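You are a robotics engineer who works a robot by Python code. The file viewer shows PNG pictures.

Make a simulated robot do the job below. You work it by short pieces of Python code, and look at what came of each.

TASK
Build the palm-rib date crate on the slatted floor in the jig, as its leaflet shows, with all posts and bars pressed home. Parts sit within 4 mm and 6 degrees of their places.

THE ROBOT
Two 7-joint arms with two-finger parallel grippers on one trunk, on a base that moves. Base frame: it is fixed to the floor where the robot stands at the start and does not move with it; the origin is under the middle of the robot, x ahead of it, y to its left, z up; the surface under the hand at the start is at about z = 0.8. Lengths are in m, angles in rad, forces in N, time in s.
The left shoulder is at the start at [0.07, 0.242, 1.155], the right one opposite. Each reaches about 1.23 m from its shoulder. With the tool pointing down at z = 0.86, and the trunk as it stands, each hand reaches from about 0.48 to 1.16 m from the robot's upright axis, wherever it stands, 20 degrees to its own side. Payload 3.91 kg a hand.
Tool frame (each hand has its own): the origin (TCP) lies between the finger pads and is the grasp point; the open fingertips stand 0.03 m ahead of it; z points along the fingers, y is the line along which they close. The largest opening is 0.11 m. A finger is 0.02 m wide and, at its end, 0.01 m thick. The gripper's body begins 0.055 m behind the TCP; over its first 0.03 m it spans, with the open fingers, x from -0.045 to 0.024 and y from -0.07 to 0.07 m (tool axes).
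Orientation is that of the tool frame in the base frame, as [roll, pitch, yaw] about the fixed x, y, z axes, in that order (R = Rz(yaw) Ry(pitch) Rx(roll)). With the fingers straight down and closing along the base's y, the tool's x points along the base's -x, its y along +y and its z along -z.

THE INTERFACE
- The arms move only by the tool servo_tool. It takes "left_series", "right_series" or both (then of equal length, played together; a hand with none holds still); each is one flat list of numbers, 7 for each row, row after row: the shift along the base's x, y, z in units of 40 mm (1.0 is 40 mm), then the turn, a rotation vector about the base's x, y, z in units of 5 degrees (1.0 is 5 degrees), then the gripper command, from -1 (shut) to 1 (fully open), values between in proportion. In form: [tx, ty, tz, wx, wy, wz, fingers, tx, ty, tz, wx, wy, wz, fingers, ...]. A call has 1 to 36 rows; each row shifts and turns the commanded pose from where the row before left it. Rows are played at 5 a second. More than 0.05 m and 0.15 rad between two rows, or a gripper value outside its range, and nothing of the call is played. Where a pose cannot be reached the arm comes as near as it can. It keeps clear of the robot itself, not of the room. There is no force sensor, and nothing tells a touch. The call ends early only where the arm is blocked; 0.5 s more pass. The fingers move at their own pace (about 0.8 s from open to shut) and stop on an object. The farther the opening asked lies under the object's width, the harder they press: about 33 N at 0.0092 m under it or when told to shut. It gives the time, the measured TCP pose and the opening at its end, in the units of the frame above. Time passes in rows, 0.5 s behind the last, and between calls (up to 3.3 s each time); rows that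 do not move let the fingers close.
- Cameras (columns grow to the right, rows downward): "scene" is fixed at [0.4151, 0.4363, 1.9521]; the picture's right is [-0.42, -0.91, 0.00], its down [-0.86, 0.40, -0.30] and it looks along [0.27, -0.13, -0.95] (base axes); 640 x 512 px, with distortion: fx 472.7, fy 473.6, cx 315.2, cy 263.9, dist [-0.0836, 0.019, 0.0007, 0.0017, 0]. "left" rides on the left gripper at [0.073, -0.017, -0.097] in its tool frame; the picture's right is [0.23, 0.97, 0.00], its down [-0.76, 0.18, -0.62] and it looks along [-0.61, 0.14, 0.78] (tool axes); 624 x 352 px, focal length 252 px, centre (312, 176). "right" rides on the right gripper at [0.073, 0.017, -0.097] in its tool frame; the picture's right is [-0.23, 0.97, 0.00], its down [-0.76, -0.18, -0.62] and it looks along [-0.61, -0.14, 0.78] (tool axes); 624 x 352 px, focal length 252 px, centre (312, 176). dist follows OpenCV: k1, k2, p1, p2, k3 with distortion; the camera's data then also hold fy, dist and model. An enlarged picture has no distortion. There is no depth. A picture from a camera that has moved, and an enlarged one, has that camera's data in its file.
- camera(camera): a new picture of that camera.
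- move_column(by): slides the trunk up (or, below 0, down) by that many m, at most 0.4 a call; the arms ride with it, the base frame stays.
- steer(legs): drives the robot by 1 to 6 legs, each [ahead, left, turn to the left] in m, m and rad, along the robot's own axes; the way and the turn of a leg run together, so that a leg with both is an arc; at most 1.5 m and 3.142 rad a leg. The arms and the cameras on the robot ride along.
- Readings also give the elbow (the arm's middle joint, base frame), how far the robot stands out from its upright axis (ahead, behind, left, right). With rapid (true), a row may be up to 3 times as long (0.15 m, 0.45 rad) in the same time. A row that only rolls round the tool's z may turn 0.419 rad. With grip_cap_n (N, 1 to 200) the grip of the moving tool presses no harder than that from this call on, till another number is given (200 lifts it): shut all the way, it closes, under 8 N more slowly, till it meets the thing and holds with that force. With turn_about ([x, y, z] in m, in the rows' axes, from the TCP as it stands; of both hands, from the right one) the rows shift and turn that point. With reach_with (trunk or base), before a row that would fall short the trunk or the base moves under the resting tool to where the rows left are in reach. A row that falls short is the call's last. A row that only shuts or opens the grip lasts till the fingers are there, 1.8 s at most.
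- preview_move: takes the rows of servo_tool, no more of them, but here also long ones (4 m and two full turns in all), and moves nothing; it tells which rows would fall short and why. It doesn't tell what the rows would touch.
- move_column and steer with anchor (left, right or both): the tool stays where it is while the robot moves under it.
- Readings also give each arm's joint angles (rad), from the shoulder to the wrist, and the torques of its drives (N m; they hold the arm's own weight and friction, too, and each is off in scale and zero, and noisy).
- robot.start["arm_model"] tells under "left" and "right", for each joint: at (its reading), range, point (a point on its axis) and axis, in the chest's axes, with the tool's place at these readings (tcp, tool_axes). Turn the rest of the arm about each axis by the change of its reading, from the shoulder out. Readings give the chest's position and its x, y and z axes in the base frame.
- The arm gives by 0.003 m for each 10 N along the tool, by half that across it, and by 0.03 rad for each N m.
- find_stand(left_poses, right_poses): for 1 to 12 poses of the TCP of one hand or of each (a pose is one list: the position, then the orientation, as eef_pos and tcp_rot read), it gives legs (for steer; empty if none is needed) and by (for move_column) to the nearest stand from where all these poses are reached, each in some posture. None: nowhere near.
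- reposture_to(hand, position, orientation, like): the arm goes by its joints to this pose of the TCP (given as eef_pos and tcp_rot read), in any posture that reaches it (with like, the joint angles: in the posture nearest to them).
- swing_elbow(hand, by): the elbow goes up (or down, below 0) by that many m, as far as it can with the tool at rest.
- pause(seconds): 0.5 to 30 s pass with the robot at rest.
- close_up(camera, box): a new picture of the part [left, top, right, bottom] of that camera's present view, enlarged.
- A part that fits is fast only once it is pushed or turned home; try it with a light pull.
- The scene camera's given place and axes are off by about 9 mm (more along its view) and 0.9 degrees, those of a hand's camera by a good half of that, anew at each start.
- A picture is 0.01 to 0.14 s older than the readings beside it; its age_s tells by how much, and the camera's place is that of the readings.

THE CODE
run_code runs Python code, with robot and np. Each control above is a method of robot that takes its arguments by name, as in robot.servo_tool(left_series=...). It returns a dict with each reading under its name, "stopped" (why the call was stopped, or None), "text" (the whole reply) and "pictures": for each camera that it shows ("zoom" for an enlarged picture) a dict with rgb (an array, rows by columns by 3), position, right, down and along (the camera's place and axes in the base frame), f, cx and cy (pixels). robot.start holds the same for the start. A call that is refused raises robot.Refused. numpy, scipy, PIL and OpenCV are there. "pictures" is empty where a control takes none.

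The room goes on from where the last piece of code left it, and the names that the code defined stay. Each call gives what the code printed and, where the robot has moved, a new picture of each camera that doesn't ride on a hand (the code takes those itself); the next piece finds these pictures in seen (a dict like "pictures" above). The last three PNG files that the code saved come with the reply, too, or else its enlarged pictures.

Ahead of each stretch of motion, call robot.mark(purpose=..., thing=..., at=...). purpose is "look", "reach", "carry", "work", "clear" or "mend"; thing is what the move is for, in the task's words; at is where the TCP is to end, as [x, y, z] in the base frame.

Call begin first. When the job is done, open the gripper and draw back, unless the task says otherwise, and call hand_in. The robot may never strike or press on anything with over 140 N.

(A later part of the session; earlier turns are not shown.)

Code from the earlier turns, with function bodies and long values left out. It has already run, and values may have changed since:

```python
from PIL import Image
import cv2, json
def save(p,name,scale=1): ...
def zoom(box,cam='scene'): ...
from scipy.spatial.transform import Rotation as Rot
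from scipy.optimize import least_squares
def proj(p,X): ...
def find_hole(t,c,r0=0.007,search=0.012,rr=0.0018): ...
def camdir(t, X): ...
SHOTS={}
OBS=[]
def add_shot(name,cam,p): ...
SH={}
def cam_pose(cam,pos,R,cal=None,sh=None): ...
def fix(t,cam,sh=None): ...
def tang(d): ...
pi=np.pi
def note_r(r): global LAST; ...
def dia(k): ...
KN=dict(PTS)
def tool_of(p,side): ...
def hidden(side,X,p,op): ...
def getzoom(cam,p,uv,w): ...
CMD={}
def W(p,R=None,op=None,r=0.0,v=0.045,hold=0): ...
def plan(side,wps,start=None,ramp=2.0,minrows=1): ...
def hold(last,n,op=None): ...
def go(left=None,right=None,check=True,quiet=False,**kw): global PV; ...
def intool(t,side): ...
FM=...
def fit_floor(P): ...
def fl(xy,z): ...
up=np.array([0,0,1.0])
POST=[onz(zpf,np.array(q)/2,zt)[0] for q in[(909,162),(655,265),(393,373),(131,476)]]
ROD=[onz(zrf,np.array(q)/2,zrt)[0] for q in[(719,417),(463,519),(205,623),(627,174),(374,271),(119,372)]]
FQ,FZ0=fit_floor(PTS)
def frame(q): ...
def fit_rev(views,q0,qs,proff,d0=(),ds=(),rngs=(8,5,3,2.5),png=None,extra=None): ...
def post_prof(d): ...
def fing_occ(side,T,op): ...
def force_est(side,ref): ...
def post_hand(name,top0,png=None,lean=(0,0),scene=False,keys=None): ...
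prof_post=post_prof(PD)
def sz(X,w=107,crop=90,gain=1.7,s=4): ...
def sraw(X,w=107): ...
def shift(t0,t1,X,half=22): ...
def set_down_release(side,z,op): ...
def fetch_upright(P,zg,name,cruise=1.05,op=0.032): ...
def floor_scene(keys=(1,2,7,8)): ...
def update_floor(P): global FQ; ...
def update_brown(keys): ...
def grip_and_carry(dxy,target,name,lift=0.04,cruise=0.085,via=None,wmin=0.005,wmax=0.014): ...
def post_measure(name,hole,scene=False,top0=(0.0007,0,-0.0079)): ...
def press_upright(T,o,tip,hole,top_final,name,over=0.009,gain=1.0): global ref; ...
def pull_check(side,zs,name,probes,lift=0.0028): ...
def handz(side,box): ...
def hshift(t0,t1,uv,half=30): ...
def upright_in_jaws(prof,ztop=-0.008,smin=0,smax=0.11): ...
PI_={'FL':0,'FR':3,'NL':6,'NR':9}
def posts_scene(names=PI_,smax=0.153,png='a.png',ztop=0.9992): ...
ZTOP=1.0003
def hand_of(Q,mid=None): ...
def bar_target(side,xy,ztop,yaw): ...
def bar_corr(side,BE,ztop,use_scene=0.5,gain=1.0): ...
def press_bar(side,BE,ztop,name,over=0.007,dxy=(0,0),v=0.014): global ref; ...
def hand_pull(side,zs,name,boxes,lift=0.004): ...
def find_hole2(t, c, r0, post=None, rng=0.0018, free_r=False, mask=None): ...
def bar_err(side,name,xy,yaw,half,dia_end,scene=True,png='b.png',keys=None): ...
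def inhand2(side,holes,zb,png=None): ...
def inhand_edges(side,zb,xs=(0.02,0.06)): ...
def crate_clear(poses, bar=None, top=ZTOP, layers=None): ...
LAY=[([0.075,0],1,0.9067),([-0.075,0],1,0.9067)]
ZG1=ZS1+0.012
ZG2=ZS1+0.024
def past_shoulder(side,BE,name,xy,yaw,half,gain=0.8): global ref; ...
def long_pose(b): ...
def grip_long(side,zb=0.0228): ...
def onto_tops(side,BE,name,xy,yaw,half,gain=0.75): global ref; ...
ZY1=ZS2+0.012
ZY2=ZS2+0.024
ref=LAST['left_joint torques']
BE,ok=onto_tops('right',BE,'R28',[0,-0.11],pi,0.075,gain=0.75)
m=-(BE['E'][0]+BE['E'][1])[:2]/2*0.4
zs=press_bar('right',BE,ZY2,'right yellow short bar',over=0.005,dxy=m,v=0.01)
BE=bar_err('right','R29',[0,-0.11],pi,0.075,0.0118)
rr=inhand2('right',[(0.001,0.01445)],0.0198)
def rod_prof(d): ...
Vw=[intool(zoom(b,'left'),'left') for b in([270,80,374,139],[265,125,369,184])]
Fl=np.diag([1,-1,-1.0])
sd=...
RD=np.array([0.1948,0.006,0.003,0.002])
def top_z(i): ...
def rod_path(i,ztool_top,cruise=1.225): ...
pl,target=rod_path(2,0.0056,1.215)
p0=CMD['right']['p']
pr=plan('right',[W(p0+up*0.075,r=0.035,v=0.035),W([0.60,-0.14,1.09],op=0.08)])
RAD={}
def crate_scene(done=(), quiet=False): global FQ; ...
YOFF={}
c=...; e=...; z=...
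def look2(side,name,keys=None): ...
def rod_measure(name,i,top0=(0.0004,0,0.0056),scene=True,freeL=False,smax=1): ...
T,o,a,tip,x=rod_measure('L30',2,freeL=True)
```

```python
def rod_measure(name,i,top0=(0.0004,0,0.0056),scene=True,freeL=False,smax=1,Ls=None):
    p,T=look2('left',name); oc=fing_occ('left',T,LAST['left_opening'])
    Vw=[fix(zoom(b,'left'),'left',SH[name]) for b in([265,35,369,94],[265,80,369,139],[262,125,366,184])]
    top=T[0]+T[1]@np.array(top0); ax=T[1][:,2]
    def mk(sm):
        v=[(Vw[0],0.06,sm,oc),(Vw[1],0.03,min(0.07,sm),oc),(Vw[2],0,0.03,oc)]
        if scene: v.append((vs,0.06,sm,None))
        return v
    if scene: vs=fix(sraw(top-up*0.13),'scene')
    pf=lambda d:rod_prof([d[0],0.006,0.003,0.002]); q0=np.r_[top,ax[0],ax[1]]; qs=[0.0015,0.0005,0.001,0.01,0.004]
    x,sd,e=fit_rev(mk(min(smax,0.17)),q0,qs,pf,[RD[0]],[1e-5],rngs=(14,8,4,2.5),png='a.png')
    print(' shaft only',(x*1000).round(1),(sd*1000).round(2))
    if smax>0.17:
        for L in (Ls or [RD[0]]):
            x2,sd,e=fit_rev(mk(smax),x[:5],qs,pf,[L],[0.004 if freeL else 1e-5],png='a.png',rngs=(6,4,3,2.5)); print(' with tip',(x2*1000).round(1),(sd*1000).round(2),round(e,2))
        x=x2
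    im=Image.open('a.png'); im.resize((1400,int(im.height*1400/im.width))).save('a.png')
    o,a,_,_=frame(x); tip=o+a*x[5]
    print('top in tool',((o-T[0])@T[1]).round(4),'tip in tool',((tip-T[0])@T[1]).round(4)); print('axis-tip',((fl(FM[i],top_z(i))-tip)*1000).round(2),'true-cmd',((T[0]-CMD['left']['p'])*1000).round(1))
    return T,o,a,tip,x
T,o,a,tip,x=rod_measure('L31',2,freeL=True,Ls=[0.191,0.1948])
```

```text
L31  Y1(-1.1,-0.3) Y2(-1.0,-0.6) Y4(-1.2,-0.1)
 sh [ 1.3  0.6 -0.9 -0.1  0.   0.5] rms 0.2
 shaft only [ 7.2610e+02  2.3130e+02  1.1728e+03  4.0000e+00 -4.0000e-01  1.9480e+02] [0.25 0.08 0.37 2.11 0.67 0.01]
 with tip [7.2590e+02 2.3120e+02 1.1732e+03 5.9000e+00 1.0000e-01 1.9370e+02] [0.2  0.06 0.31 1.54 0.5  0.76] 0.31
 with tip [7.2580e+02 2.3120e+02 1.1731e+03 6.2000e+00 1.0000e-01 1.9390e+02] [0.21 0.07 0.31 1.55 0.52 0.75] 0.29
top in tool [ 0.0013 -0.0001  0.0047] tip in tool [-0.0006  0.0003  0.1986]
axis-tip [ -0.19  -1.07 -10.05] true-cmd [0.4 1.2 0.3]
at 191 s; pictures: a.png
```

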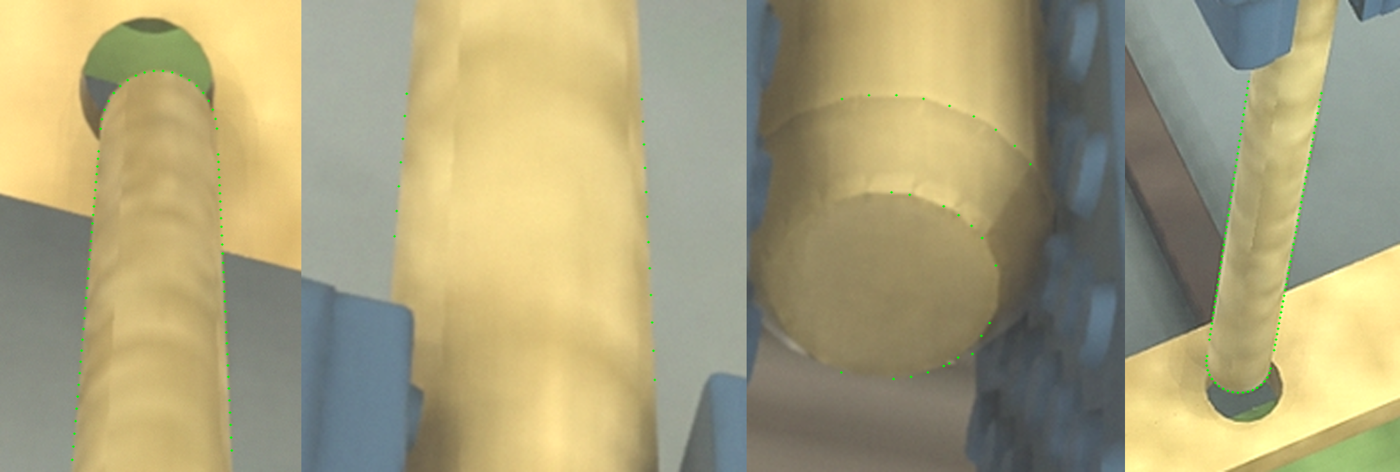

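```python
RD[0]=0.194
def rod_down(i,T,o,tip,name,gain=0.9):
    global ref
    d=(fl(FM[i],top_z(i))-tip); p0=CMD['left']['p'].copy(); xy=p0[:2]+d[:2]*gain; zlow=FZ0+(0.012 if i in(4,5) else 0)+0.005; dz=zlow-tip[2]; ref=LAST['left_joint torques']
    pl=plan('left',[W(np.r_[xy,p0[2]+d[2]+0.004],r=0.003,v=0.006),W(np.r_[xy,p0[2]+d[2]-0.006],v=0.01),W(np.r_[xy,p0[2]+dz],v=0.018)],ramp=1.2)
    robot.mark(purpose='carry',thing=name+': thread through the bars',at=[float(xy[0]),float(xy[1]),float(p0[2]+dz-0.025)])
    go(left=pl); print('F',force_est('left',ref))
rod_down(2,T,o,tip,'first thin upright bar')
top_t=(o-T[0])@T[1]; tip_t=(tip-T[0])@T[1]
def rod_low(name,i,top_t,tip_t):
    p,T=look2('left',name); oc=fing_occ('left',T,LAST['left_opening']); v=fix(zoom([262,125,366,184],'left'),'left',SH[name])
    top=T[0]+T[1]@top_t; tip=T[0]+T[1]@tip_t; a=(tip-top)/RD[0]
    x,sd,e=fit_rev([(v,0,0.02,oc)],np.r_[top,a[0],a[1]],[0.0001,0.0003,0.003,0.0005,0.0005],lambda d:rod_prof(RD),rngs=(20,10,5,2.5))
    slip=((x[:3]-top)@T[1])[2]; print('slip in jaws mm',round(slip*1000,2),'top z',round(x[2],4),'tip',(tip+T[1][:,2]*slip).round(4),'axis-tip',((fl(FM[i],FZ0)-tip)*1000).round(2),'true-cmd',((T[0]-CMD['left']['p'])*1000).round(1))
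    save(p,'a.png',1.5); return T,x[:3],tip+T[1][:,2]*slip
T,o,tip=rod_low('L32',2,top_t,tip_t)
Image.fromarray(sz(fl(FM[2],0.88),crop=110,s=4)).save('b.png')
```

```text
left [0.7257 0.2311 1.0378] err mm [-0.9  2.   0.7] mrad [-1.6  1.   7.6] open 0.0103 q [ 1.7   0.51 -1.56  1.97  1.69 -1.59  1.47]
right [ 0.6001 -0.1384  1.0876] err mm [ 0.1  1.6 -2.4] mrad [ 2.6  3.  -2.7] open 0.0803 q [ 1.56  1.37 -1.25  2.31 -1.37  1.79 -2.16]
t 193.7 stopped None
F [-5.6  2.7  0.6]
L32  Y1(-1.9,1.1) Y2(-1.9,0.9) Y4(-1.7,0.9)
 sh [ 1.8 -0.9  0.2 -0.6 -0.4  0.8] rms 0.49
slip in jaws mm -0.03 top z 1.033 tip [0.7261 0.2298 0.8392] axis-tip [ 0.77  0.3  -5.34] true-cmd [-0.8  0.7  0.6]
at 194 s; pictures: scene, a.png, b.png
```

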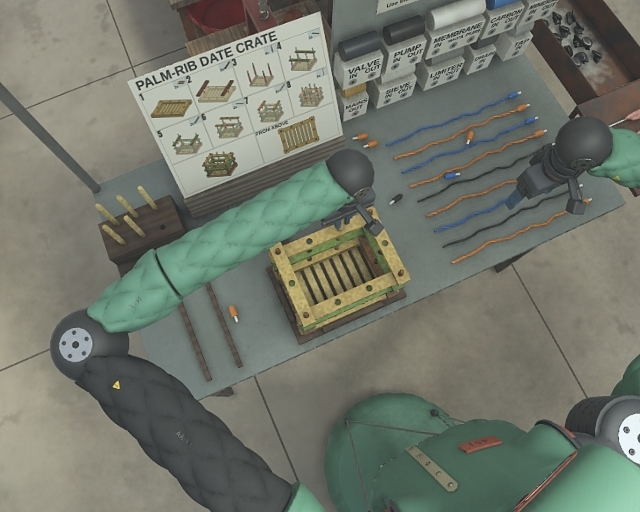

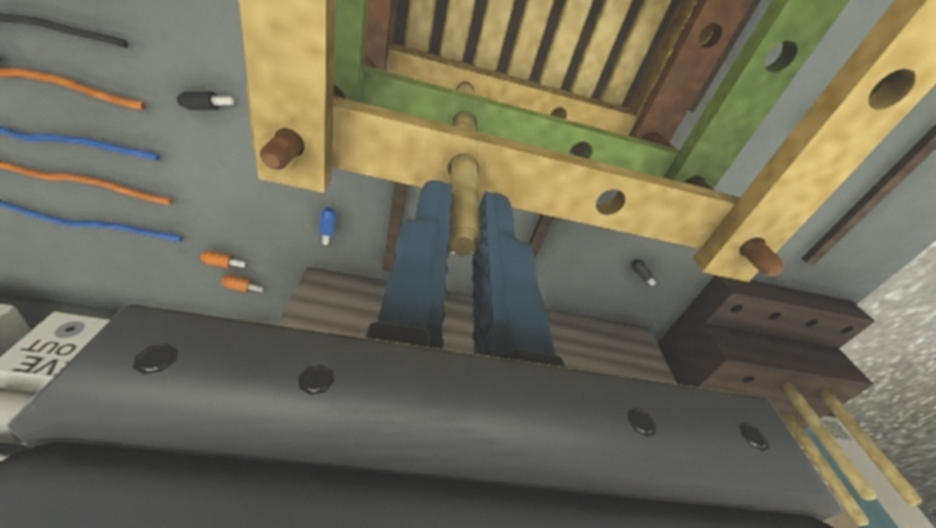

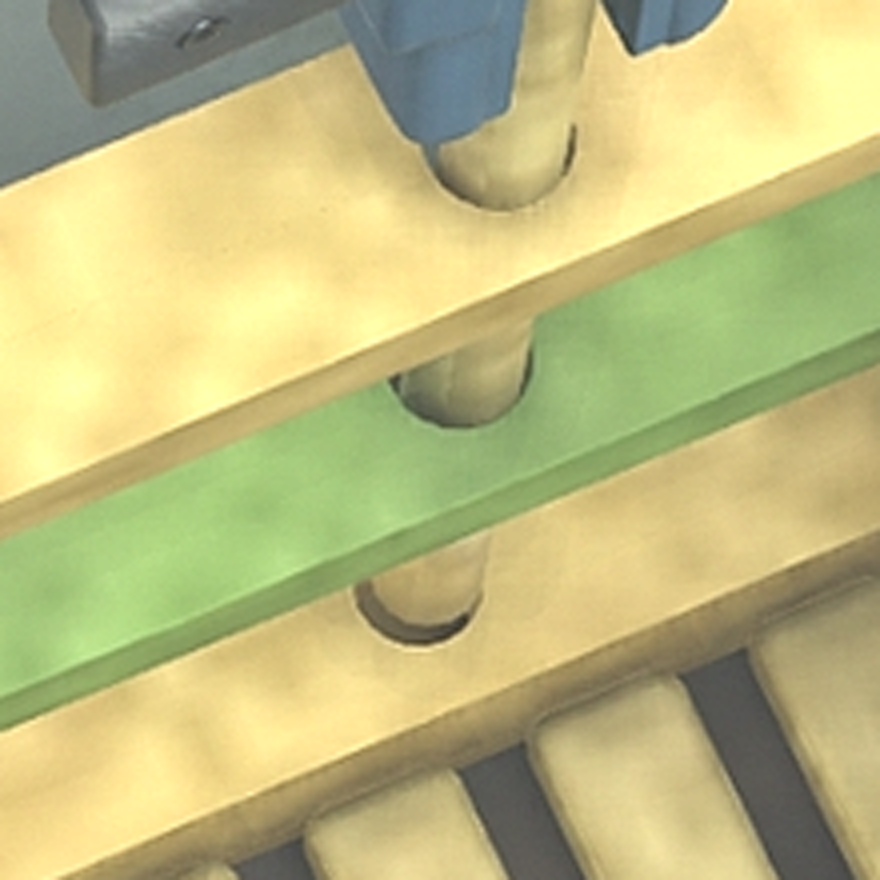

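```python
def rod_press(i,T,tip,name,ztip=0.8145,over=0.009,gain=0.7):
    global ref
    d=fl(FM[i],FZ0)-tip; p0=CMD['left']['p'].copy(); p0[2]=T[0][2]; CMD['left']['p'][2]=T[0][2]; xy=p0[:2]+d[:2]*gain; zs=p0[2]-(tip[2]-ztip); ref=LAST['left_joint torques']
    pl=plan('left',[W(np.r_[xy,p0[2]-0.003],r=0.002,v=0.005),W(np.r_[xy,zs+0.004],v=0.008),W(np.r_[xy,zs-over],v=0.005)],ramp=1)
    robot.mark(purpose='work',thing=name+': press home',at=[float(xy[0]),float(xy[1]),float(zs)])
    go(left=pl+hold(pl[-1],1)); print('F',force_est('left',ref),'z-seat mm',round((LAST['left_eef_pos'][2]-zs)*1000,1)); return zs
zs=rod_press(2,T,tip,'first thin upright bar')
T,o,tip=rod_low('L33',2,top_t,tip_t)
```

```text
left [0.7275 0.2307 1.0121] err mm [0.4 1.4 8. ] mrad [0.6 0.  6.6] open 0.0103 q [ 1.67  0.51 -1.58  1.97  1.66 -1.57  1.47]
right [ 0.5997 -0.1383  1.0875] err mm [-0.3  1.7 -2.5] mrad [ 2.6  1.  -2.7] open 0.0803 q [ 1.55  1.36 -1.26  2.31 -1.38  1.79 -2.17]
t 195.5 stopped None
F [  0.4  -1.8 -23.3] z-seat mm -1.0
L33  Y1(-0.3,0.7)
 sh [ 0.8 -0.1 -0.9 -0.3 -0.1 -0.2] rms 0.13
slip in jaws mm -1.29 top z 1.0094 tip [0.7281 0.2302 0.8156] axis-tip [-1.24 -0.07 19.53] true-cmd [0.4 0.5 8.8]
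at 196 s; pictures: scene, a.png
```

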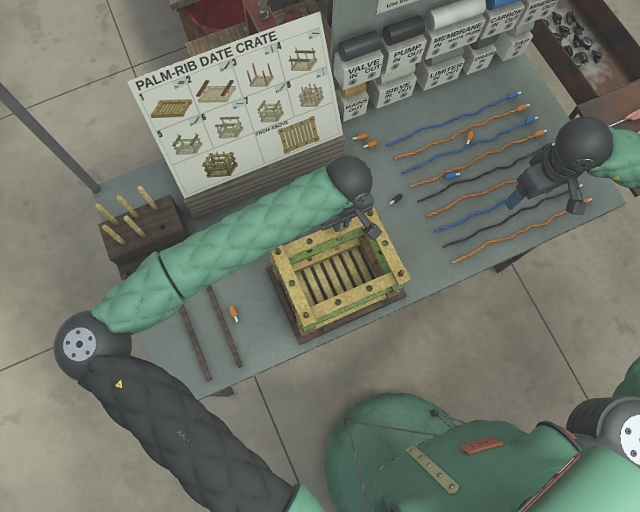

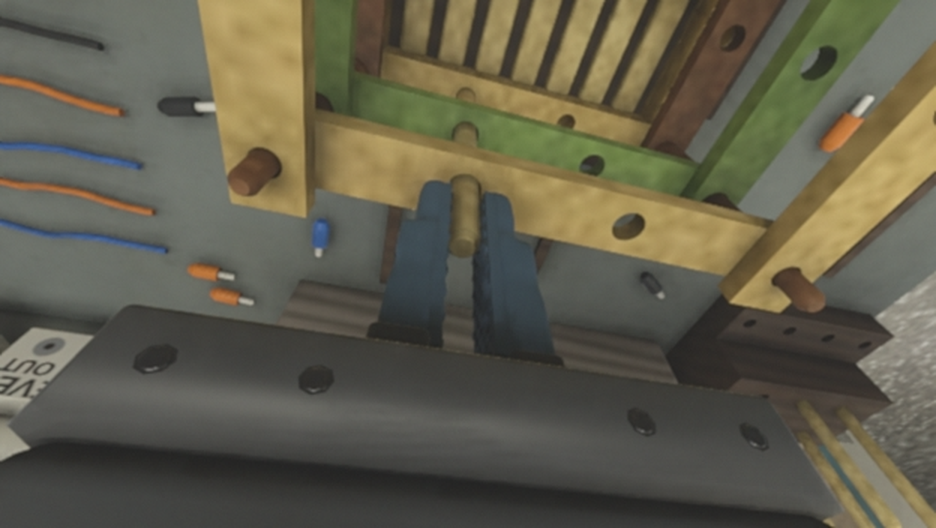

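```python
def rod_pull(zs,name,T,lift=0.0045):
    # a post top rides with the floor: if it keeps its place in the hand's picture while the hand rises, the upright holds
    p=robot.camera(camera='left')['pictures']['left']; pf=fix(p,'left'); best=None
    for i in(0,3,6,9):
        X=fl(FM[i],ZTOP)
        if (X-pf['position'])@pf['along']<0.02: continue
        u,v=proj(pf,X)[0]
        if 25<u<599 and 18<v<330 and not hidden('left',X,p,0.012):
            dd=np.linalg.norm(X[:2]-T[0][:2])
            if best is None or dd<best[0]: best=(dd,X,u,v)
    if best is None: X=fl(FM[1] if T[0][1]>0.27 else FM[2],ZY1); u,v=proj(pf,X)[0]
    else: _,X,u,v=best
    x0=int(np.clip(u-52,0,520)); y0=int(np.clip(v-29,0,293)); z0=LAST['left_eef_pos'][2]
    B,A=hand_pull('left',zs,name,[[x0,y0,x0+104,y0+59]],lift=lift)
    tb=fix(B[0],'left'); uv=proj(tb,X)[0]; per=proj(tb,X-up*0.001)[0]-uv
    try:
        d=hshift(B[0],A[0],np.clip(uv,[41,41],[583,311]).astype(int),40); print('crate fell back from the hand by mm',round(float(d@per/(per@per)),2),'px',d,'per mm',per.round(1))
    except Exception as ex: print('no match')
rod_pull(zs,'first thin upright bar',T)
```

```text
pull: rose mm 2.4 lag 3.1 F [0.9 2.2 6.9]
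crate fell back from the hand by mm 0.7 px [ -3.71 -11.83] per mm [ 5.8 -5.9]
at 197 s; pictures: scene, b.png
```

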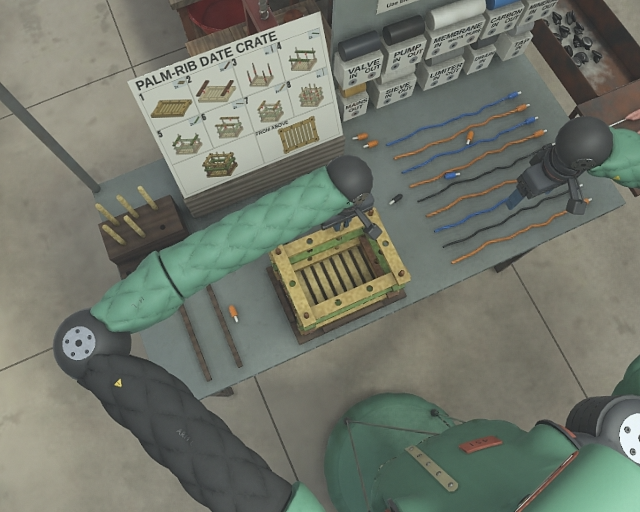

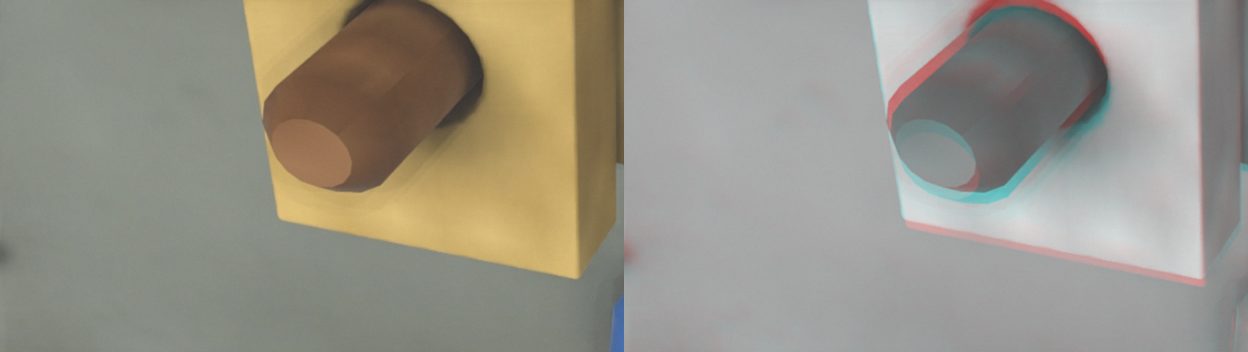

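```python
def rod_release_fetch(zs,name,j,name2,done):
    c=CMD['left']['p']
    robot.mark(purpose='clear',thing=name,at=[float(c[0]),float(c[1]),1.08])
    go(left=set_down_release('left',zs-0.001,0.032),quiet=True); print(LAST['left_opening']); assert LAST['left_opening']>0.028
    gp=np.r_[ROD[j][:2],1.0045]+[0,-0.0005,0]; p0=CMD['left']['p']
    pl=plan('left',[W([p0[0],p0[1],1.10],r=0.04,v=0.035),W([gp[0],gp[1],1.075],pi,0.032,r=0.035),W(gp,v=0.025)])
    robot.mark(purpose='reach',thing=name2,at=[float(x) for x in gp])
    go(left=pl+hold(pl[-1],1))
    crate_scene(done)
    Vw=[intool(zoom(b,'left'),'left') for b in([270,80,374,139],[265,125,369,184])]
    for t in Vw: t.update({k:Fl@t[k] for k in('position','right','down','along')})
    x,sd,e=fit_rev([(t,0,0.108,None) for t in Vw],[0,0,-0.0055,0,0],[0.002,0.003,0.0015,0.005,0.005],lambda d:rod_prof(RD),png='c.png',rngs=(28,14,6,4,2.5))
    print('in jaws top',(Fl@x[:3]*1000).round(1),'lean',(x[3:]*1000).round(1),round(e,2)); return Fl@x[:3]
def rods_scene(done):
    for i in done:
        X=fl(FM[i],1.0095); t=fix(sraw(X),'scene')
        x,sd,e=fit_rev([(t,0,0.015,None)],np.r_[X,0,0],[0.003,0.003,0.00002,0.0005,0.0005],lambda d:rod_prof(RD),rngs=(6,4,3,2))
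        d=(x[:3]-X)[:2]; g=(X[:2]-t['position'][:2])/(t['position'][2]-X[2]); dz=d@g/(g@g)
        print('upright',i,'apparent offset',(d*1000).round(2),'as height',round(X[2]+dz,4),'across',round(float(np.cross(g/np.linalg.norm(g),d))*1000,2),round(e,2))
DONE=[2]
tj=rod_release_fetch(zs,'first thin upright bar',1,'second thin upright bar',DONE); rods_scene(DONE)
```

```text
0.0315
left [0.9346 0.6516 1.0045] err mm [ 0.2 -0.   0. ] mrad [0.6 4.  5.6] open 0.0315 q [ 1.63  0.93 -1.58  1.53  1.6  -1.61  0.61]
right [ 0.5999 -0.1378  1.0879] err mm [-0.1  2.2 -2.1] mrad [ 0.6  3.  -2.7] open 0.0803 q [ 1.55  1.37 -1.26  2.31 -1.38  1.78 -2.17]
t 203.4 stopped None
posts seen [0, 3, 6, 9] [[0.1, -0.8], [-0.6, -1.0], [0.1, -0.3], [-0.6, -0.4]]
floor [ 0.6519  0.2672 -0.0119] res 0.0001 z 1.0003
 Y 1 [-0.51 -0.2 ] 0.06 72 True
 Y 4 [ 0.04 -0.2 ] 0.09 71 True
 Y 5 [ 0.33 -0.07] 0.1 68 True
 Y 7 [ 0.95 -0.61] 0.05 72 True
 Y 8 [ 0.82 -0.73] 0.07 72 True
in jaws top [0.3 0.  6.1] lean [ 0.9 -0.8] 0.14
upright 2 apparent offset [ 0.09 -0.12] as height 1.0099 across -0.05 0.07
at 203 s; pictures: scene, c.png
```

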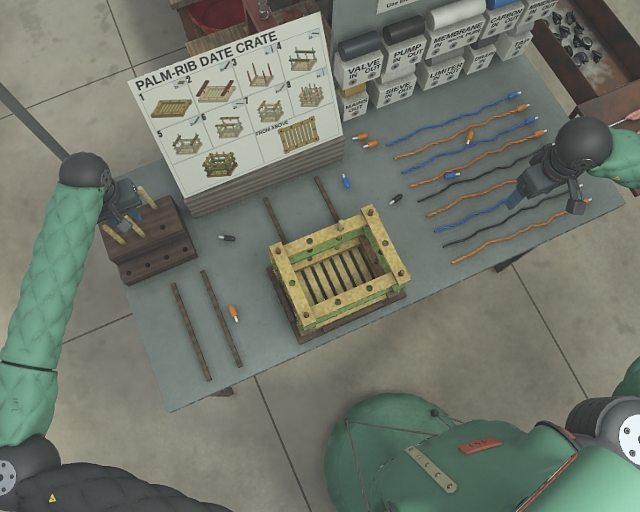

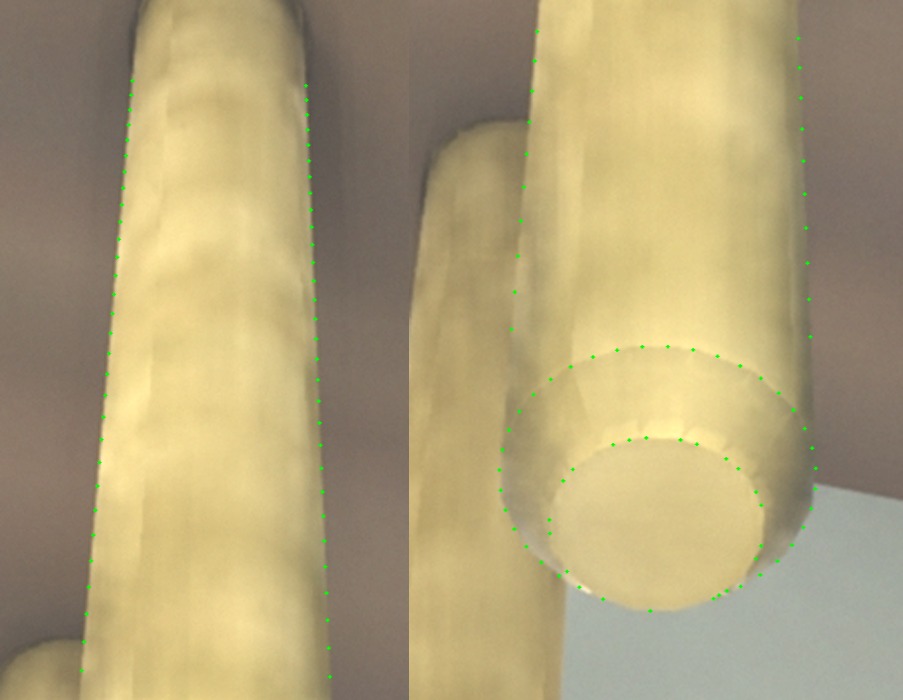

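```python
def rod_carry(i,tj,name,cruise=1.23):
    c=dict(CMD['left']); rows=[]
    if abs(tj[1])>0.0009: c['p']=c['p']+[0,tj[1]*0.8,0]; rows=[c]
    go(left=rows+hold(c,1,0.0),quiet=True); print('opening',LAST['left_opening']); assert 0.008<LAST['left_opening']<0.014
    pl,target=rod_path(i,tj[2],cruise)
    robot.mark(purpose='carry',thing=name,at=[float(target[0]),float(target[1]),1.015])
    go(left=pl)
CMD['left']['p']=CMD['left']['p']+[0,0.0005,0]
rod_carry(5,tj,'second thin upright bar')
T,o,a,tip,x=rod_measure('L34',5,top0=[tj[0],0,tj[2]])
```

```text
opening 0.0105
left [0.6501 0.1575 1.1874] err mm [-0.5  0.3 -1.9] mrad [2.6 2.  3.6] open 0.0105 q [ 1.94  0.38 -1.52  1.96  1.96 -1.61  1.61]
right [ 0.6003 -0.1391  1.0884] err mm [ 0.3  0.9 -1.6] mrad [ 2.6  3.  -2.7] open 0.0803 q [ 1.55  1.37 -1.26  2.31 -1.38  1.79 -2.16]
t 209.5 stopped None
L34  Y1(-0.1,0.6) Y4(-0.0,0.7) Y5(-0.1,0.7) Y7(-0.1,0.7)
 sh [ 0.2 -0.4  0.1 -0.8  0.8 -0.1] rms 0.25
 shaft only [6.4940e+02 1.5680e+02 1.1816e+03 9.0000e-01 1.4000e+00 1.9400e+02] [0.2  0.07 0.31 1.82 0.65 0.01]
 with tip [6.4940e+02 1.5680e+02 1.1816e+03 1.1000e+00 1.3000e+00 1.9400e+02] [0.12 0.05 0.18 0.71 0.43 0.01] 0.23
top in tool [0.     0.     0.0062] tip in tool [-0.0004 -0.0003  0.2002]
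axis-tip [ 0.99  0.16 -6.43] true-cmd [-1.2 -0.5 -1.5]
at 210 s; pictures: scene, a.png
```

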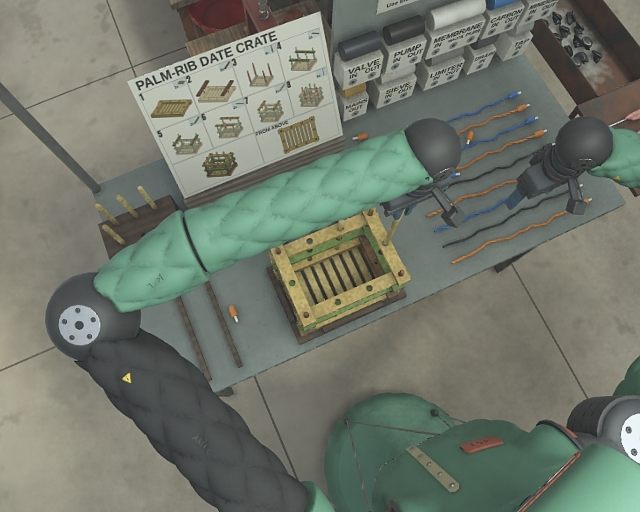

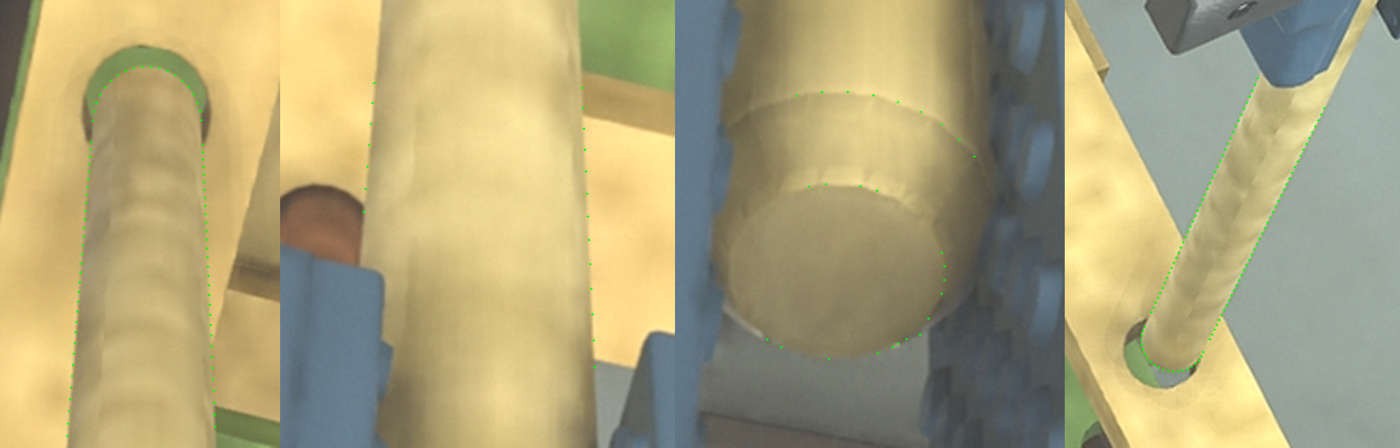

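```python
def rod_insert(i,T,o,tip,name,n):
    top_t=(o-T[0])@T[1]; tip_t=(tip-T[0])@T[1]
    rod_down(i,T,o,tip,name)
    T,o,tip=rod_low('L%da'%n,i,top_t,tip_t)
    zlow=FZ0+(0.012 if i in(4,5) else 0)+0.005
    assert abs(tip[2]-zlow)<0.003 and np.linalg.norm((fl(FM[i],0)-tip)[:2])<0.003,'not free'
    zs=rod_press(i,T,tip,name,ztip=0.815)
    T,o,tip=rod_low('L%db'%n,i,top_t,tip_t)
    assert tip[2]<0.8175,'not down'
    rod_pull(zs,name,T); return zs
zs=rod_insert(5,T,o,tip,'second thin upright bar',35)
```

```text
left [0.6501 0.1577 1.0507] err mm [-1.4  0.4 -1.8] mrad [2.6 2.  3.6] open 0.0105 q [ 1.82  0.38 -1.65  2.04  1.78 -1.48  1.65]
right [ 0.6002 -0.139   1.0885] err mm [ 0.2  1.  -1.5] mrad [ 2.6  3.  -2.7] open 0.0803 q [ 1.56  1.37 -1.26  2.31 -1.38  1.79 -2.16]
t 211.9 stopped None
F [-4.7  0.8  2.8]
L35a  Y1(-0.3,2.7) Y4(-0.7,2.8) Y5(-0.7,1.5) Y7(-0.8,2.4) Y8(-0.5,2.2)
 sh [ 0.7 -1.6 -0.4 -2.2  0.2 -1.4] rms 0.95
slip in jaws mm 0.01 top z 1.0442 tip [0.6498 0.1569 0.8502] axis-tip [  0.81   0.27 -16.4 ] true-cmd [-1.9 -0.7 -2.1]
left [0.6508 0.1579 1.0151] err mm [-1.2  0.4  8.9] mrad [0.6 5.  7.6] open 0.0105 q [ 1.78  0.38 -1.67  2.05  1.72 -1.46  1.66]
right [ 0.5999 -0.1388  1.0885] err mm [-0.1  1.2 -1.5] mrad [ 2.6  1.  -2.7] open 0.0803 q [ 1.55  1.36 -1.26  2.31 -1.38  1.79 -2.16]
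t 213.8 stopped None
F [  0.7  -1.4 -22.1] z-seat mm -0.1
L35b  Y1(1.6,1.6) Y4(1.4,1.8) Y7(1.0,1.6) Y8(1.1,1.3)
 sh [-0.9 -1.  -0.5 -0.1  1.   0.7] rms 0.3
slip in jaws mm -0.03 top z 1.0093 tip [0.6508 0.1567 0.8153] axis-tip [-0.19  0.51 18.52] true-cmd [-0.9 -0.7  9.3]
pull: rose mm 4.2 lag 0.4 F [-1.5  1.3  4.4]
crate fell back from the hand by mm 0.73 px [-0.96 -3.92] per mm [-1.3 -5.4]
at 215 s; pictures: scene, a.png, b.png
```

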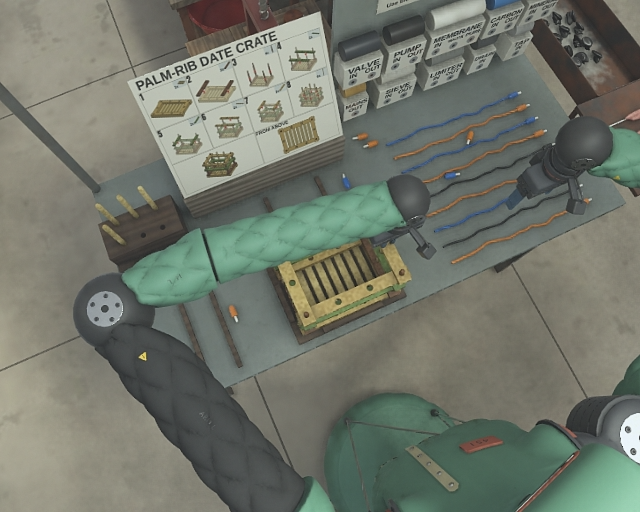

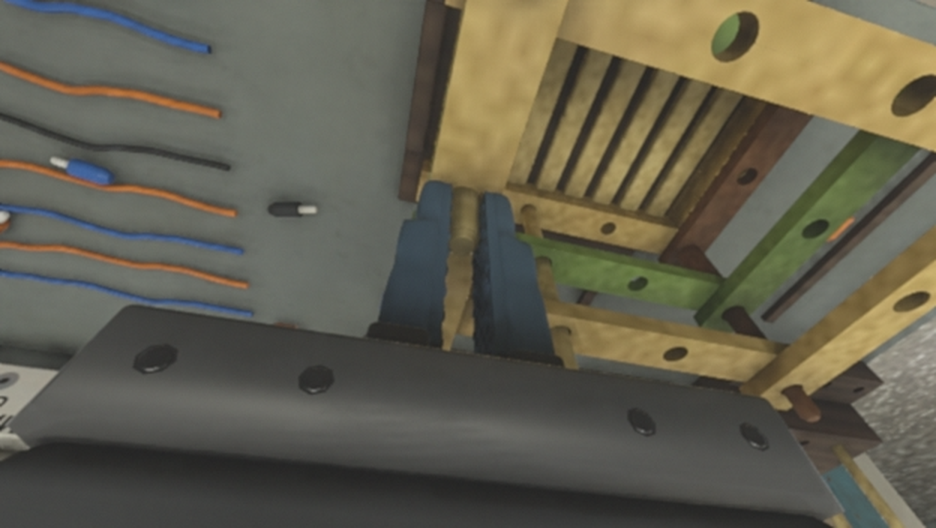

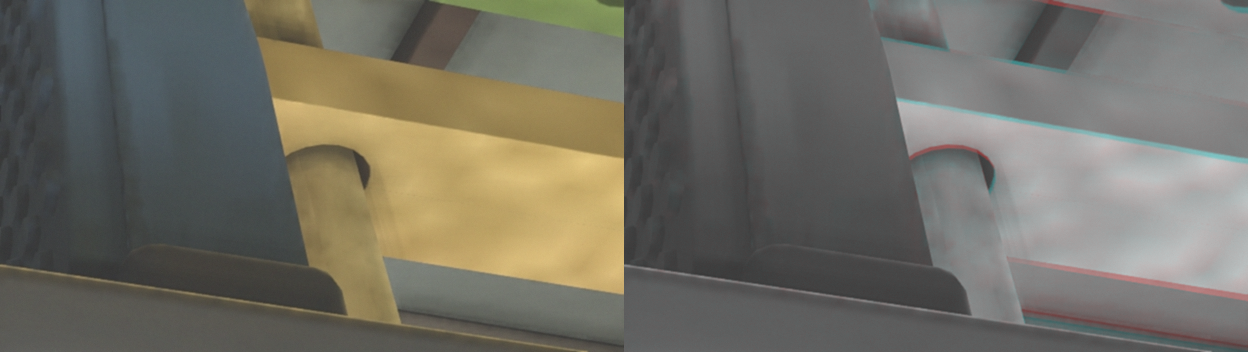

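```python
DONE.append(5)
tj=rod_release_fetch(zs,'second thin upright bar',2,'third thin upright bar',DONE); rods_scene(DONE)
assert abs(tj[0])<0.003 and abs(tj[1])<0.003 and 0.003<tj[2]<0.009
rod_carry(8,tj,'third thin upright bar')
T,o,a,tip,x=rod_measure('L36',8,top0=[tj[0],0,tj[2]])
```

```text
0.0315
left [0.9331 0.7015 1.0067] err mm [-1.2 -0.1  2.2] mrad [1.6 4.  4.6] open 0.0315 q [ 1.71  0.97 -1.7   1.5   1.65 -1.57  0.53]
right [ 0.6012 -0.1376  1.0889] err mm [ 1.2  2.4 -1.1] mrad [ 0.6  3.  -2.7] open 0.0803 q [ 1.55  1.37 -1.26  2.31 -1.38  1.78 -2.17]
t 221.9 stopped None
posts seen [0, 3, 6, 9] [[0.1, -0.5], [0.4, -0.8], [0.0, -0.6], [0.3, -0.8]]
floor [ 0.6521  0.2665 -0.0108] res 0.00018 z 1.0003
 Y 1 [-0.48 -0.29] 0.06 72 True
 Y 4 [ 0.07 -0.42] 0.09 71 True
 Y 7 [ 0.92 -0.69] 0.06 72 True
 Y 8 [ 0.83 -0.81] 0.07 72 True
in jaws top [0.  1.2 7.6] lean [0.7 2. ] 0.14
upright 2 apparent offset [ 0.06 -0.1 ] as height 1.0098 across -0.05 0.29
upright 5 apparent offset [ 0.22 -0.15] as height 1.0102 across 0.08 0.02
opening 0.0105
left [0.577  0.229  1.1801] err mm [ 0.3 -1.3  1.2] mrad [3.6 6.  4.6] open 0.0104 q [ 2.02  0.52 -1.55  2.18  2.02 -1.55  1.66]
right [ 0.5986 -0.1386  1.0894] err mm [-1.4  1.4 -0.6] mrad [ 2.6  3.  -2.7] open 0.0803 q [ 1.55  1.37 -1.26  2.31 -1.38  1.79 -2.17]
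t 228.2 stopped None
L36  Y4(-0.8,0.1) Y7(-0.8,-0.1) Y8(-0.5,-0.2)
 sh [ 1.1  0.1 -0.4  0.7  1.6 -1.7] rms 0.28
 shaft only [ 577.6  228.6 1173.4   -6.5    2.9  194. ] [0.2  0.07 0.31 1.78 0.64 0.01]
 with tip [ 577.9  228.6 1173.    -9.2    2.6  194. ] [0.12 0.05 0.19 0.74 0.42 0.01] 0.28
top in tool [-0.0011  0.0001  0.008 ] tip in tool [1.00e-04 0.00e+00 2.02e-01]
axis-tip [ 0.59  1.21 -9.75] true-cmd [ 0.2 -1.8  2.1]
at 228 s; pictures: scene, c.png, a.png
```

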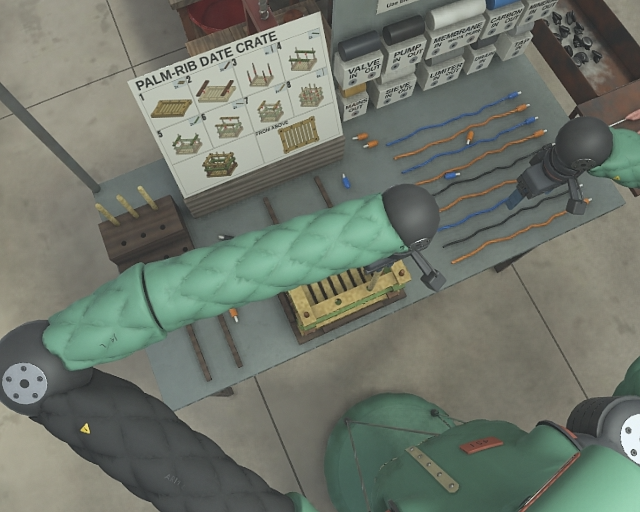

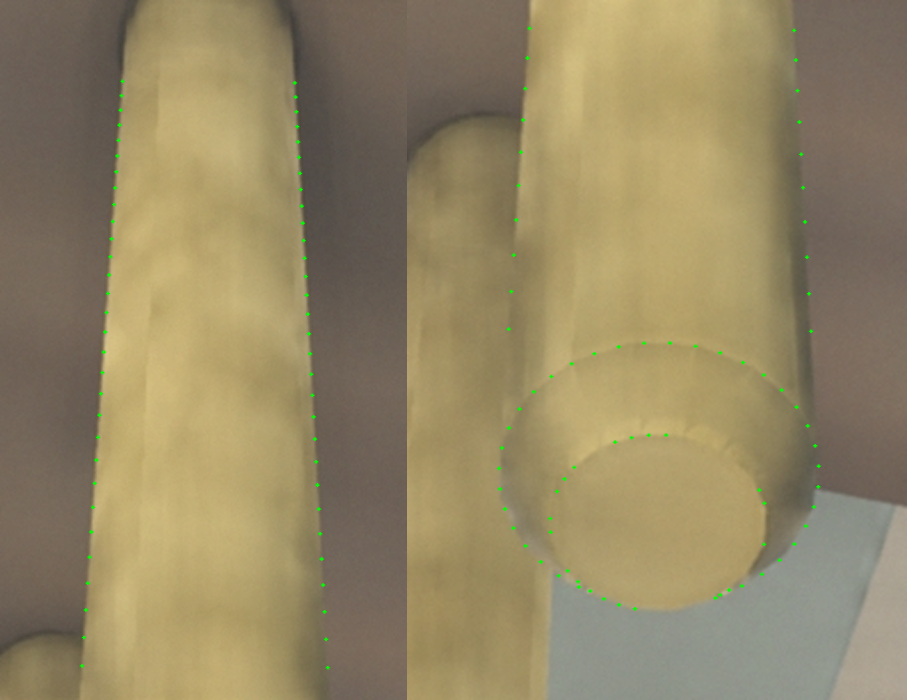

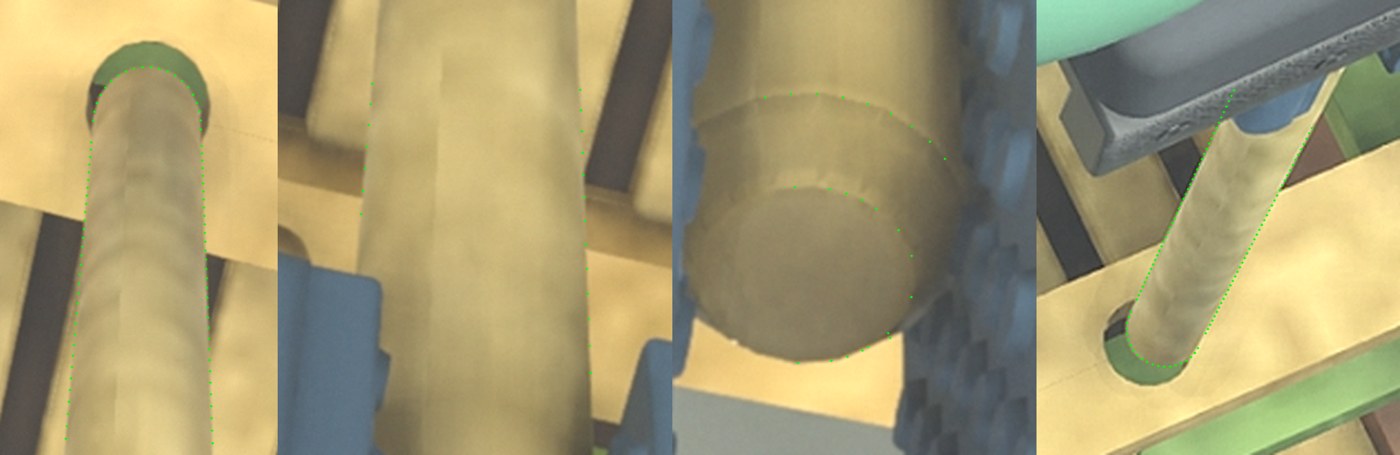

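```python
def rod_insert(i,T,o,tip,name,n):
    top_t=(o-T[0])@T[1]; tip_t=(tip-T[0])@T[1]
    rod_down(i,T,o,tip-np.r_[YOFF[i]*0.4,0],name)
    T,o,tip=rod_low('L%da'%n,i,top_t,tip_t)
    zlow=FZ0+(0.012 if i in(4,5) else 0)+0.005
    assert abs(tip[2]-zlow)<0.003 and np.linalg.norm((fl(FM[i],0)-tip)[:2])<0.003,'not free'
    zs=rod_press(i,T,tip,name,ztip=0.815)
    T,o,tip=rod_low('L%db'%n,i,top_t,tip_t)
    assert tip[2]<0.8175,'not down'
    rod_pull(zs,name,T,lift=0.004); return zs
zs=rod_insert(8,T,o,tip,'third thin upright bar',37)
```

```text
left [0.5771 0.231  1.0401] err mm [-0.4 -0.1  1.4] mrad [ 2.6 -1.   5.6] open 0.0104 q [ 1.88  0.52 -1.7   2.27  1.78 -1.42  1.73]
right [ 0.5986 -0.1385  1.0894] err mm [-1.4  1.5 -0.6] mrad [ 2.6  3.  -2.7] open 0.0803 q [ 1.55  1.37 -1.26  2.31 -1.38  1.79 -2.17]
t 230.8 stopped None
F [-4.3  3.6  5.6]
L37a  Y4(-0.3,-1.7) Y7(0.0,-1.2) Y8(0.1,-0.9)
 sh [-0.3  0.9  0.6  0.7 -0.2  0.6] rms 0.23
slip in jaws mm -0.0 top z 1.0319 tip [0.577  0.2298 0.8379] axis-tip [-0.31  0.5  -4.12] true-cmd [-0.6 -1.7  1.2]
left [0.5764 0.2308 1.0167] err mm [-0.9 -0.7  8.7] mrad [ 0.6 -3.   5.6] open 0.0104 q [ 1.85  0.51 -1.73  2.28  1.74 -1.4   1.74]
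right [ 0.5985 -0.1385  1.0891] err mm [-1.5  1.5 -0.9] mrad [ 2.6  1.  -2.7] open 0.0803 q [ 1.55  1.36 -1.26  2.31 -1.38  1.79 -2.17]
t 232.7 stopped None
F [ -0.7   2.5 -21.1] z-seat mm -0.3
L37b  Y7(0.4,0.7)
 sh [-0.2 -0.4 -0.5  1.1 -0.5  0.1] rms 0.14
slip in jaws mm -0.01 top z 1.0086 tip [0.5772 0.2299 0.8146] axis-tip [-0.53  0.42 19.19] true-cmd [-0.6 -1.4  8.6]
pull: rose mm 5.3 lag -1.0 F [-0.7  0.5 -1.3]
crate fell back from the hand by mm -1.5 px [-14.72   2.08] per mm [ 5.7 -5.6]
at 234 s; pictures: scene, a.png, b.png
```

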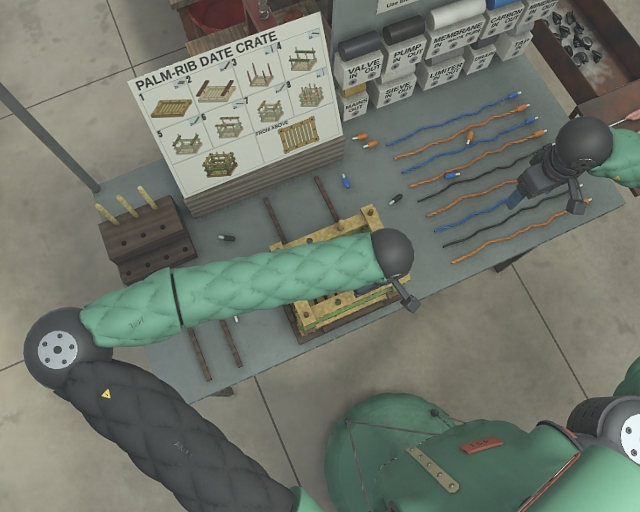

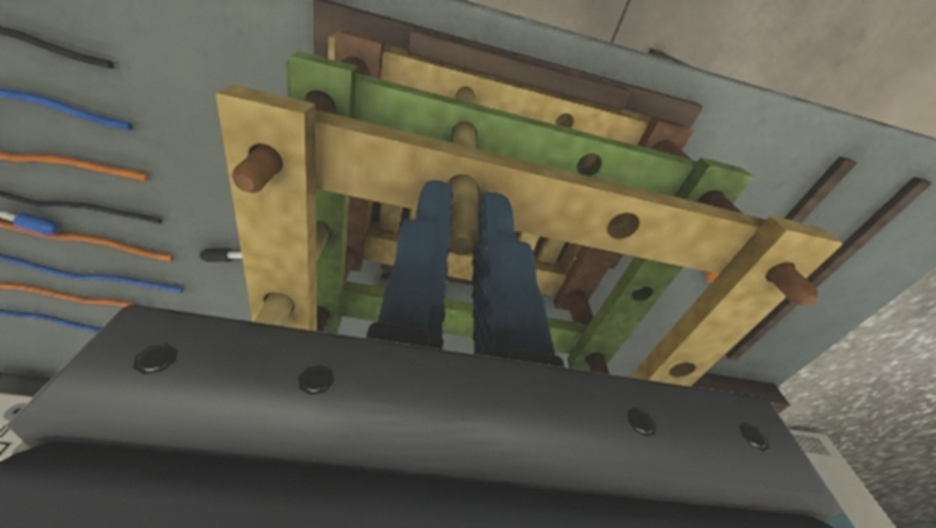

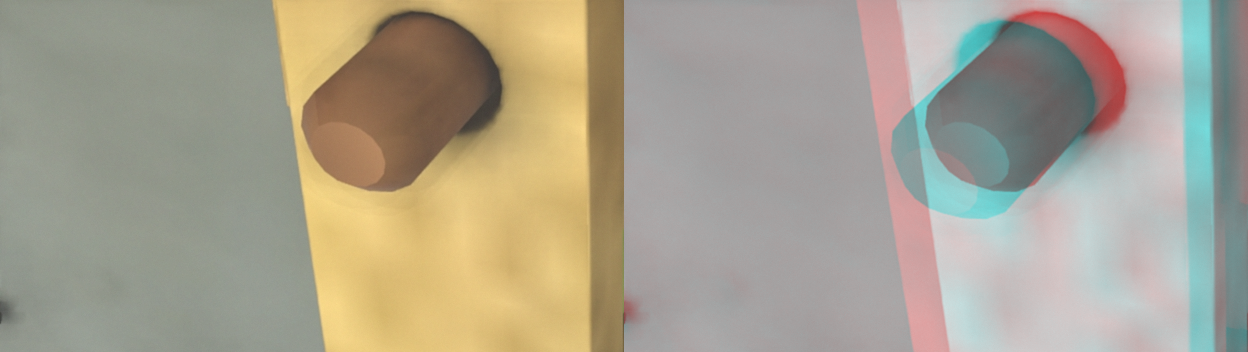

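```python
top_t=(o-T[0])@T[1]; tip_t=(tip-T[0])@T[1]
def rod_pull(zs,name,T,lift=0.0045):
    p=robot.camera(camera='left')['pictures']['left']; pf=fix(p,'left'); best=None
    cands=[fl(FM[i],ZTOP) for i in(0,3,6,9)]+[fl(FM[i],top_z(i)) for i in(1,2,4,5,7,8)]
    for X in cands:
        if (X-pf['position'])@pf['along']<0.02: continue
        u,v=proj(pf,X)[0]; dd=np.linalg.norm(X[:2]-T[0][:2])
        if 25<u<599 and 18<v<330 and dd>0.03 and not any(hidden('left',X+s,p,0.012) for s in([0,0,0],[0.008,0,0],[0,0.01,0],[0,-0.01,0])):
            if best is None or dd<best[0]: best=(dd,X,u,v)
    _,X,u,v=best
    x0=int(np.clip(u-52,0,520)); y0=int(np.clip(v-29,0,293))
    B,A=hand_pull('left',zs,name,[[x0,y0,x0+104,y0+59]],lift=lift)
    tb=fix(B[0],'left'); uv=proj(tb,X)[0]; per=proj(tb,X-up*0.001)[0]-uv; u,v=np.clip(uv,[61,61],[563,291]).astype(int)
    g=lambda t:cv2.GaussianBlur(np.asarray(t['rgb']).astype(np.float32),(0,0),1.0)
    m=cv2.matchTemplate(g(A[0]),g(B[0])[v-60:v+60,u-60:u+60],cv2.TM_CCOEFF_NORMED); _,sc,_,loc=cv2.minMaxLoc(m); d=np.array(loc)-[u-60,v-60]
    print('crate point',X.round(3),'fell back from the hand by mm',round(float(d@per/(per@per)),2),'px',d,'per mm',per.round(1),'match',round(sc,3))
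def rod_again(i,zs,name,n,over=0.012):
    c=CMD['left']['p']; robot.mark(purpose='mend',thing=name+': lift clear to press it home again',at=[float(c[0]),float(c[1]),float(zs+0.023)])
    go(left=plan('left',[W([c[0],c[1],zs+0.023],v=0.01)],ramp=1),quiet=True)
    T,o,tip=rod_low('L%da'%n,i,top_t,tip_t)
    zs=rod_press(i,T,tip,name,ztip=0.815,over=over)
    T,o,tip=rod_low('L%db'%n,i,top_t,tip_t); assert tip[2]<0.8175
    rod_pull(zs,name,T,lift=0.004); return zs
zs=rod_again(8,zs,'third thin upright bar',38)
```

```text
L38a  Y4(-0.8,0.7) Y7(-1.0,1.2) Y8(-1.0,1.6)
 sh [ 0.8 -1.5  0.5  0.4  0.5  2.1] rms 0.64
slip in jaws mm -0.01 top z 1.0335 tip [0.5774 0.2305 0.8395] axis-tip [-0.73 -0.14 -5.71] true-cmd [-0.2 -1.3  1.5]
left [0.5755 0.2308 1.0132] err mm [-1.3 -0.6  8.2] mrad [ 0.6 -6.   6.6] open 0.0106 q [ 1.84  0.51 -1.73  2.28  1.72 -1.4   1.74]
right [ 0.5987 -0.1383  1.0891] err mm [-1.3  1.7 -0.9] mrad [ 2.6  3.  -2.7] open 0.0803 q [ 1.55  1.36 -1.26  2.31 -1.38  1.78 -2.17]
t 236.7 stopped None
F [ -2.7  -0.8 -22.2] z-seat mm -3.8
L38b  Y7(-0.1,1.3)
 sh [ 0.5 -0.8 -0.7  0.2  0.4  0.5] rms 0.23
slip in jaws mm 2.23 top z 1.0032 tip [0.5774 0.2295 0.8092] axis-tip [-0.69  0.81 22.41] true-cmd [-0.7 -1.9  8.4]
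pull: rose mm 7.1 lag 0.7 F [-0.8  0.3  1.5]
crate point [0.576 0.157 1.   ] fell back from the hand by mm 5.46 px [ 24 -40] per mm [ 5.8 -5.9] match 0.982
at 238 s; pictures: scene, a.png, b.png
```

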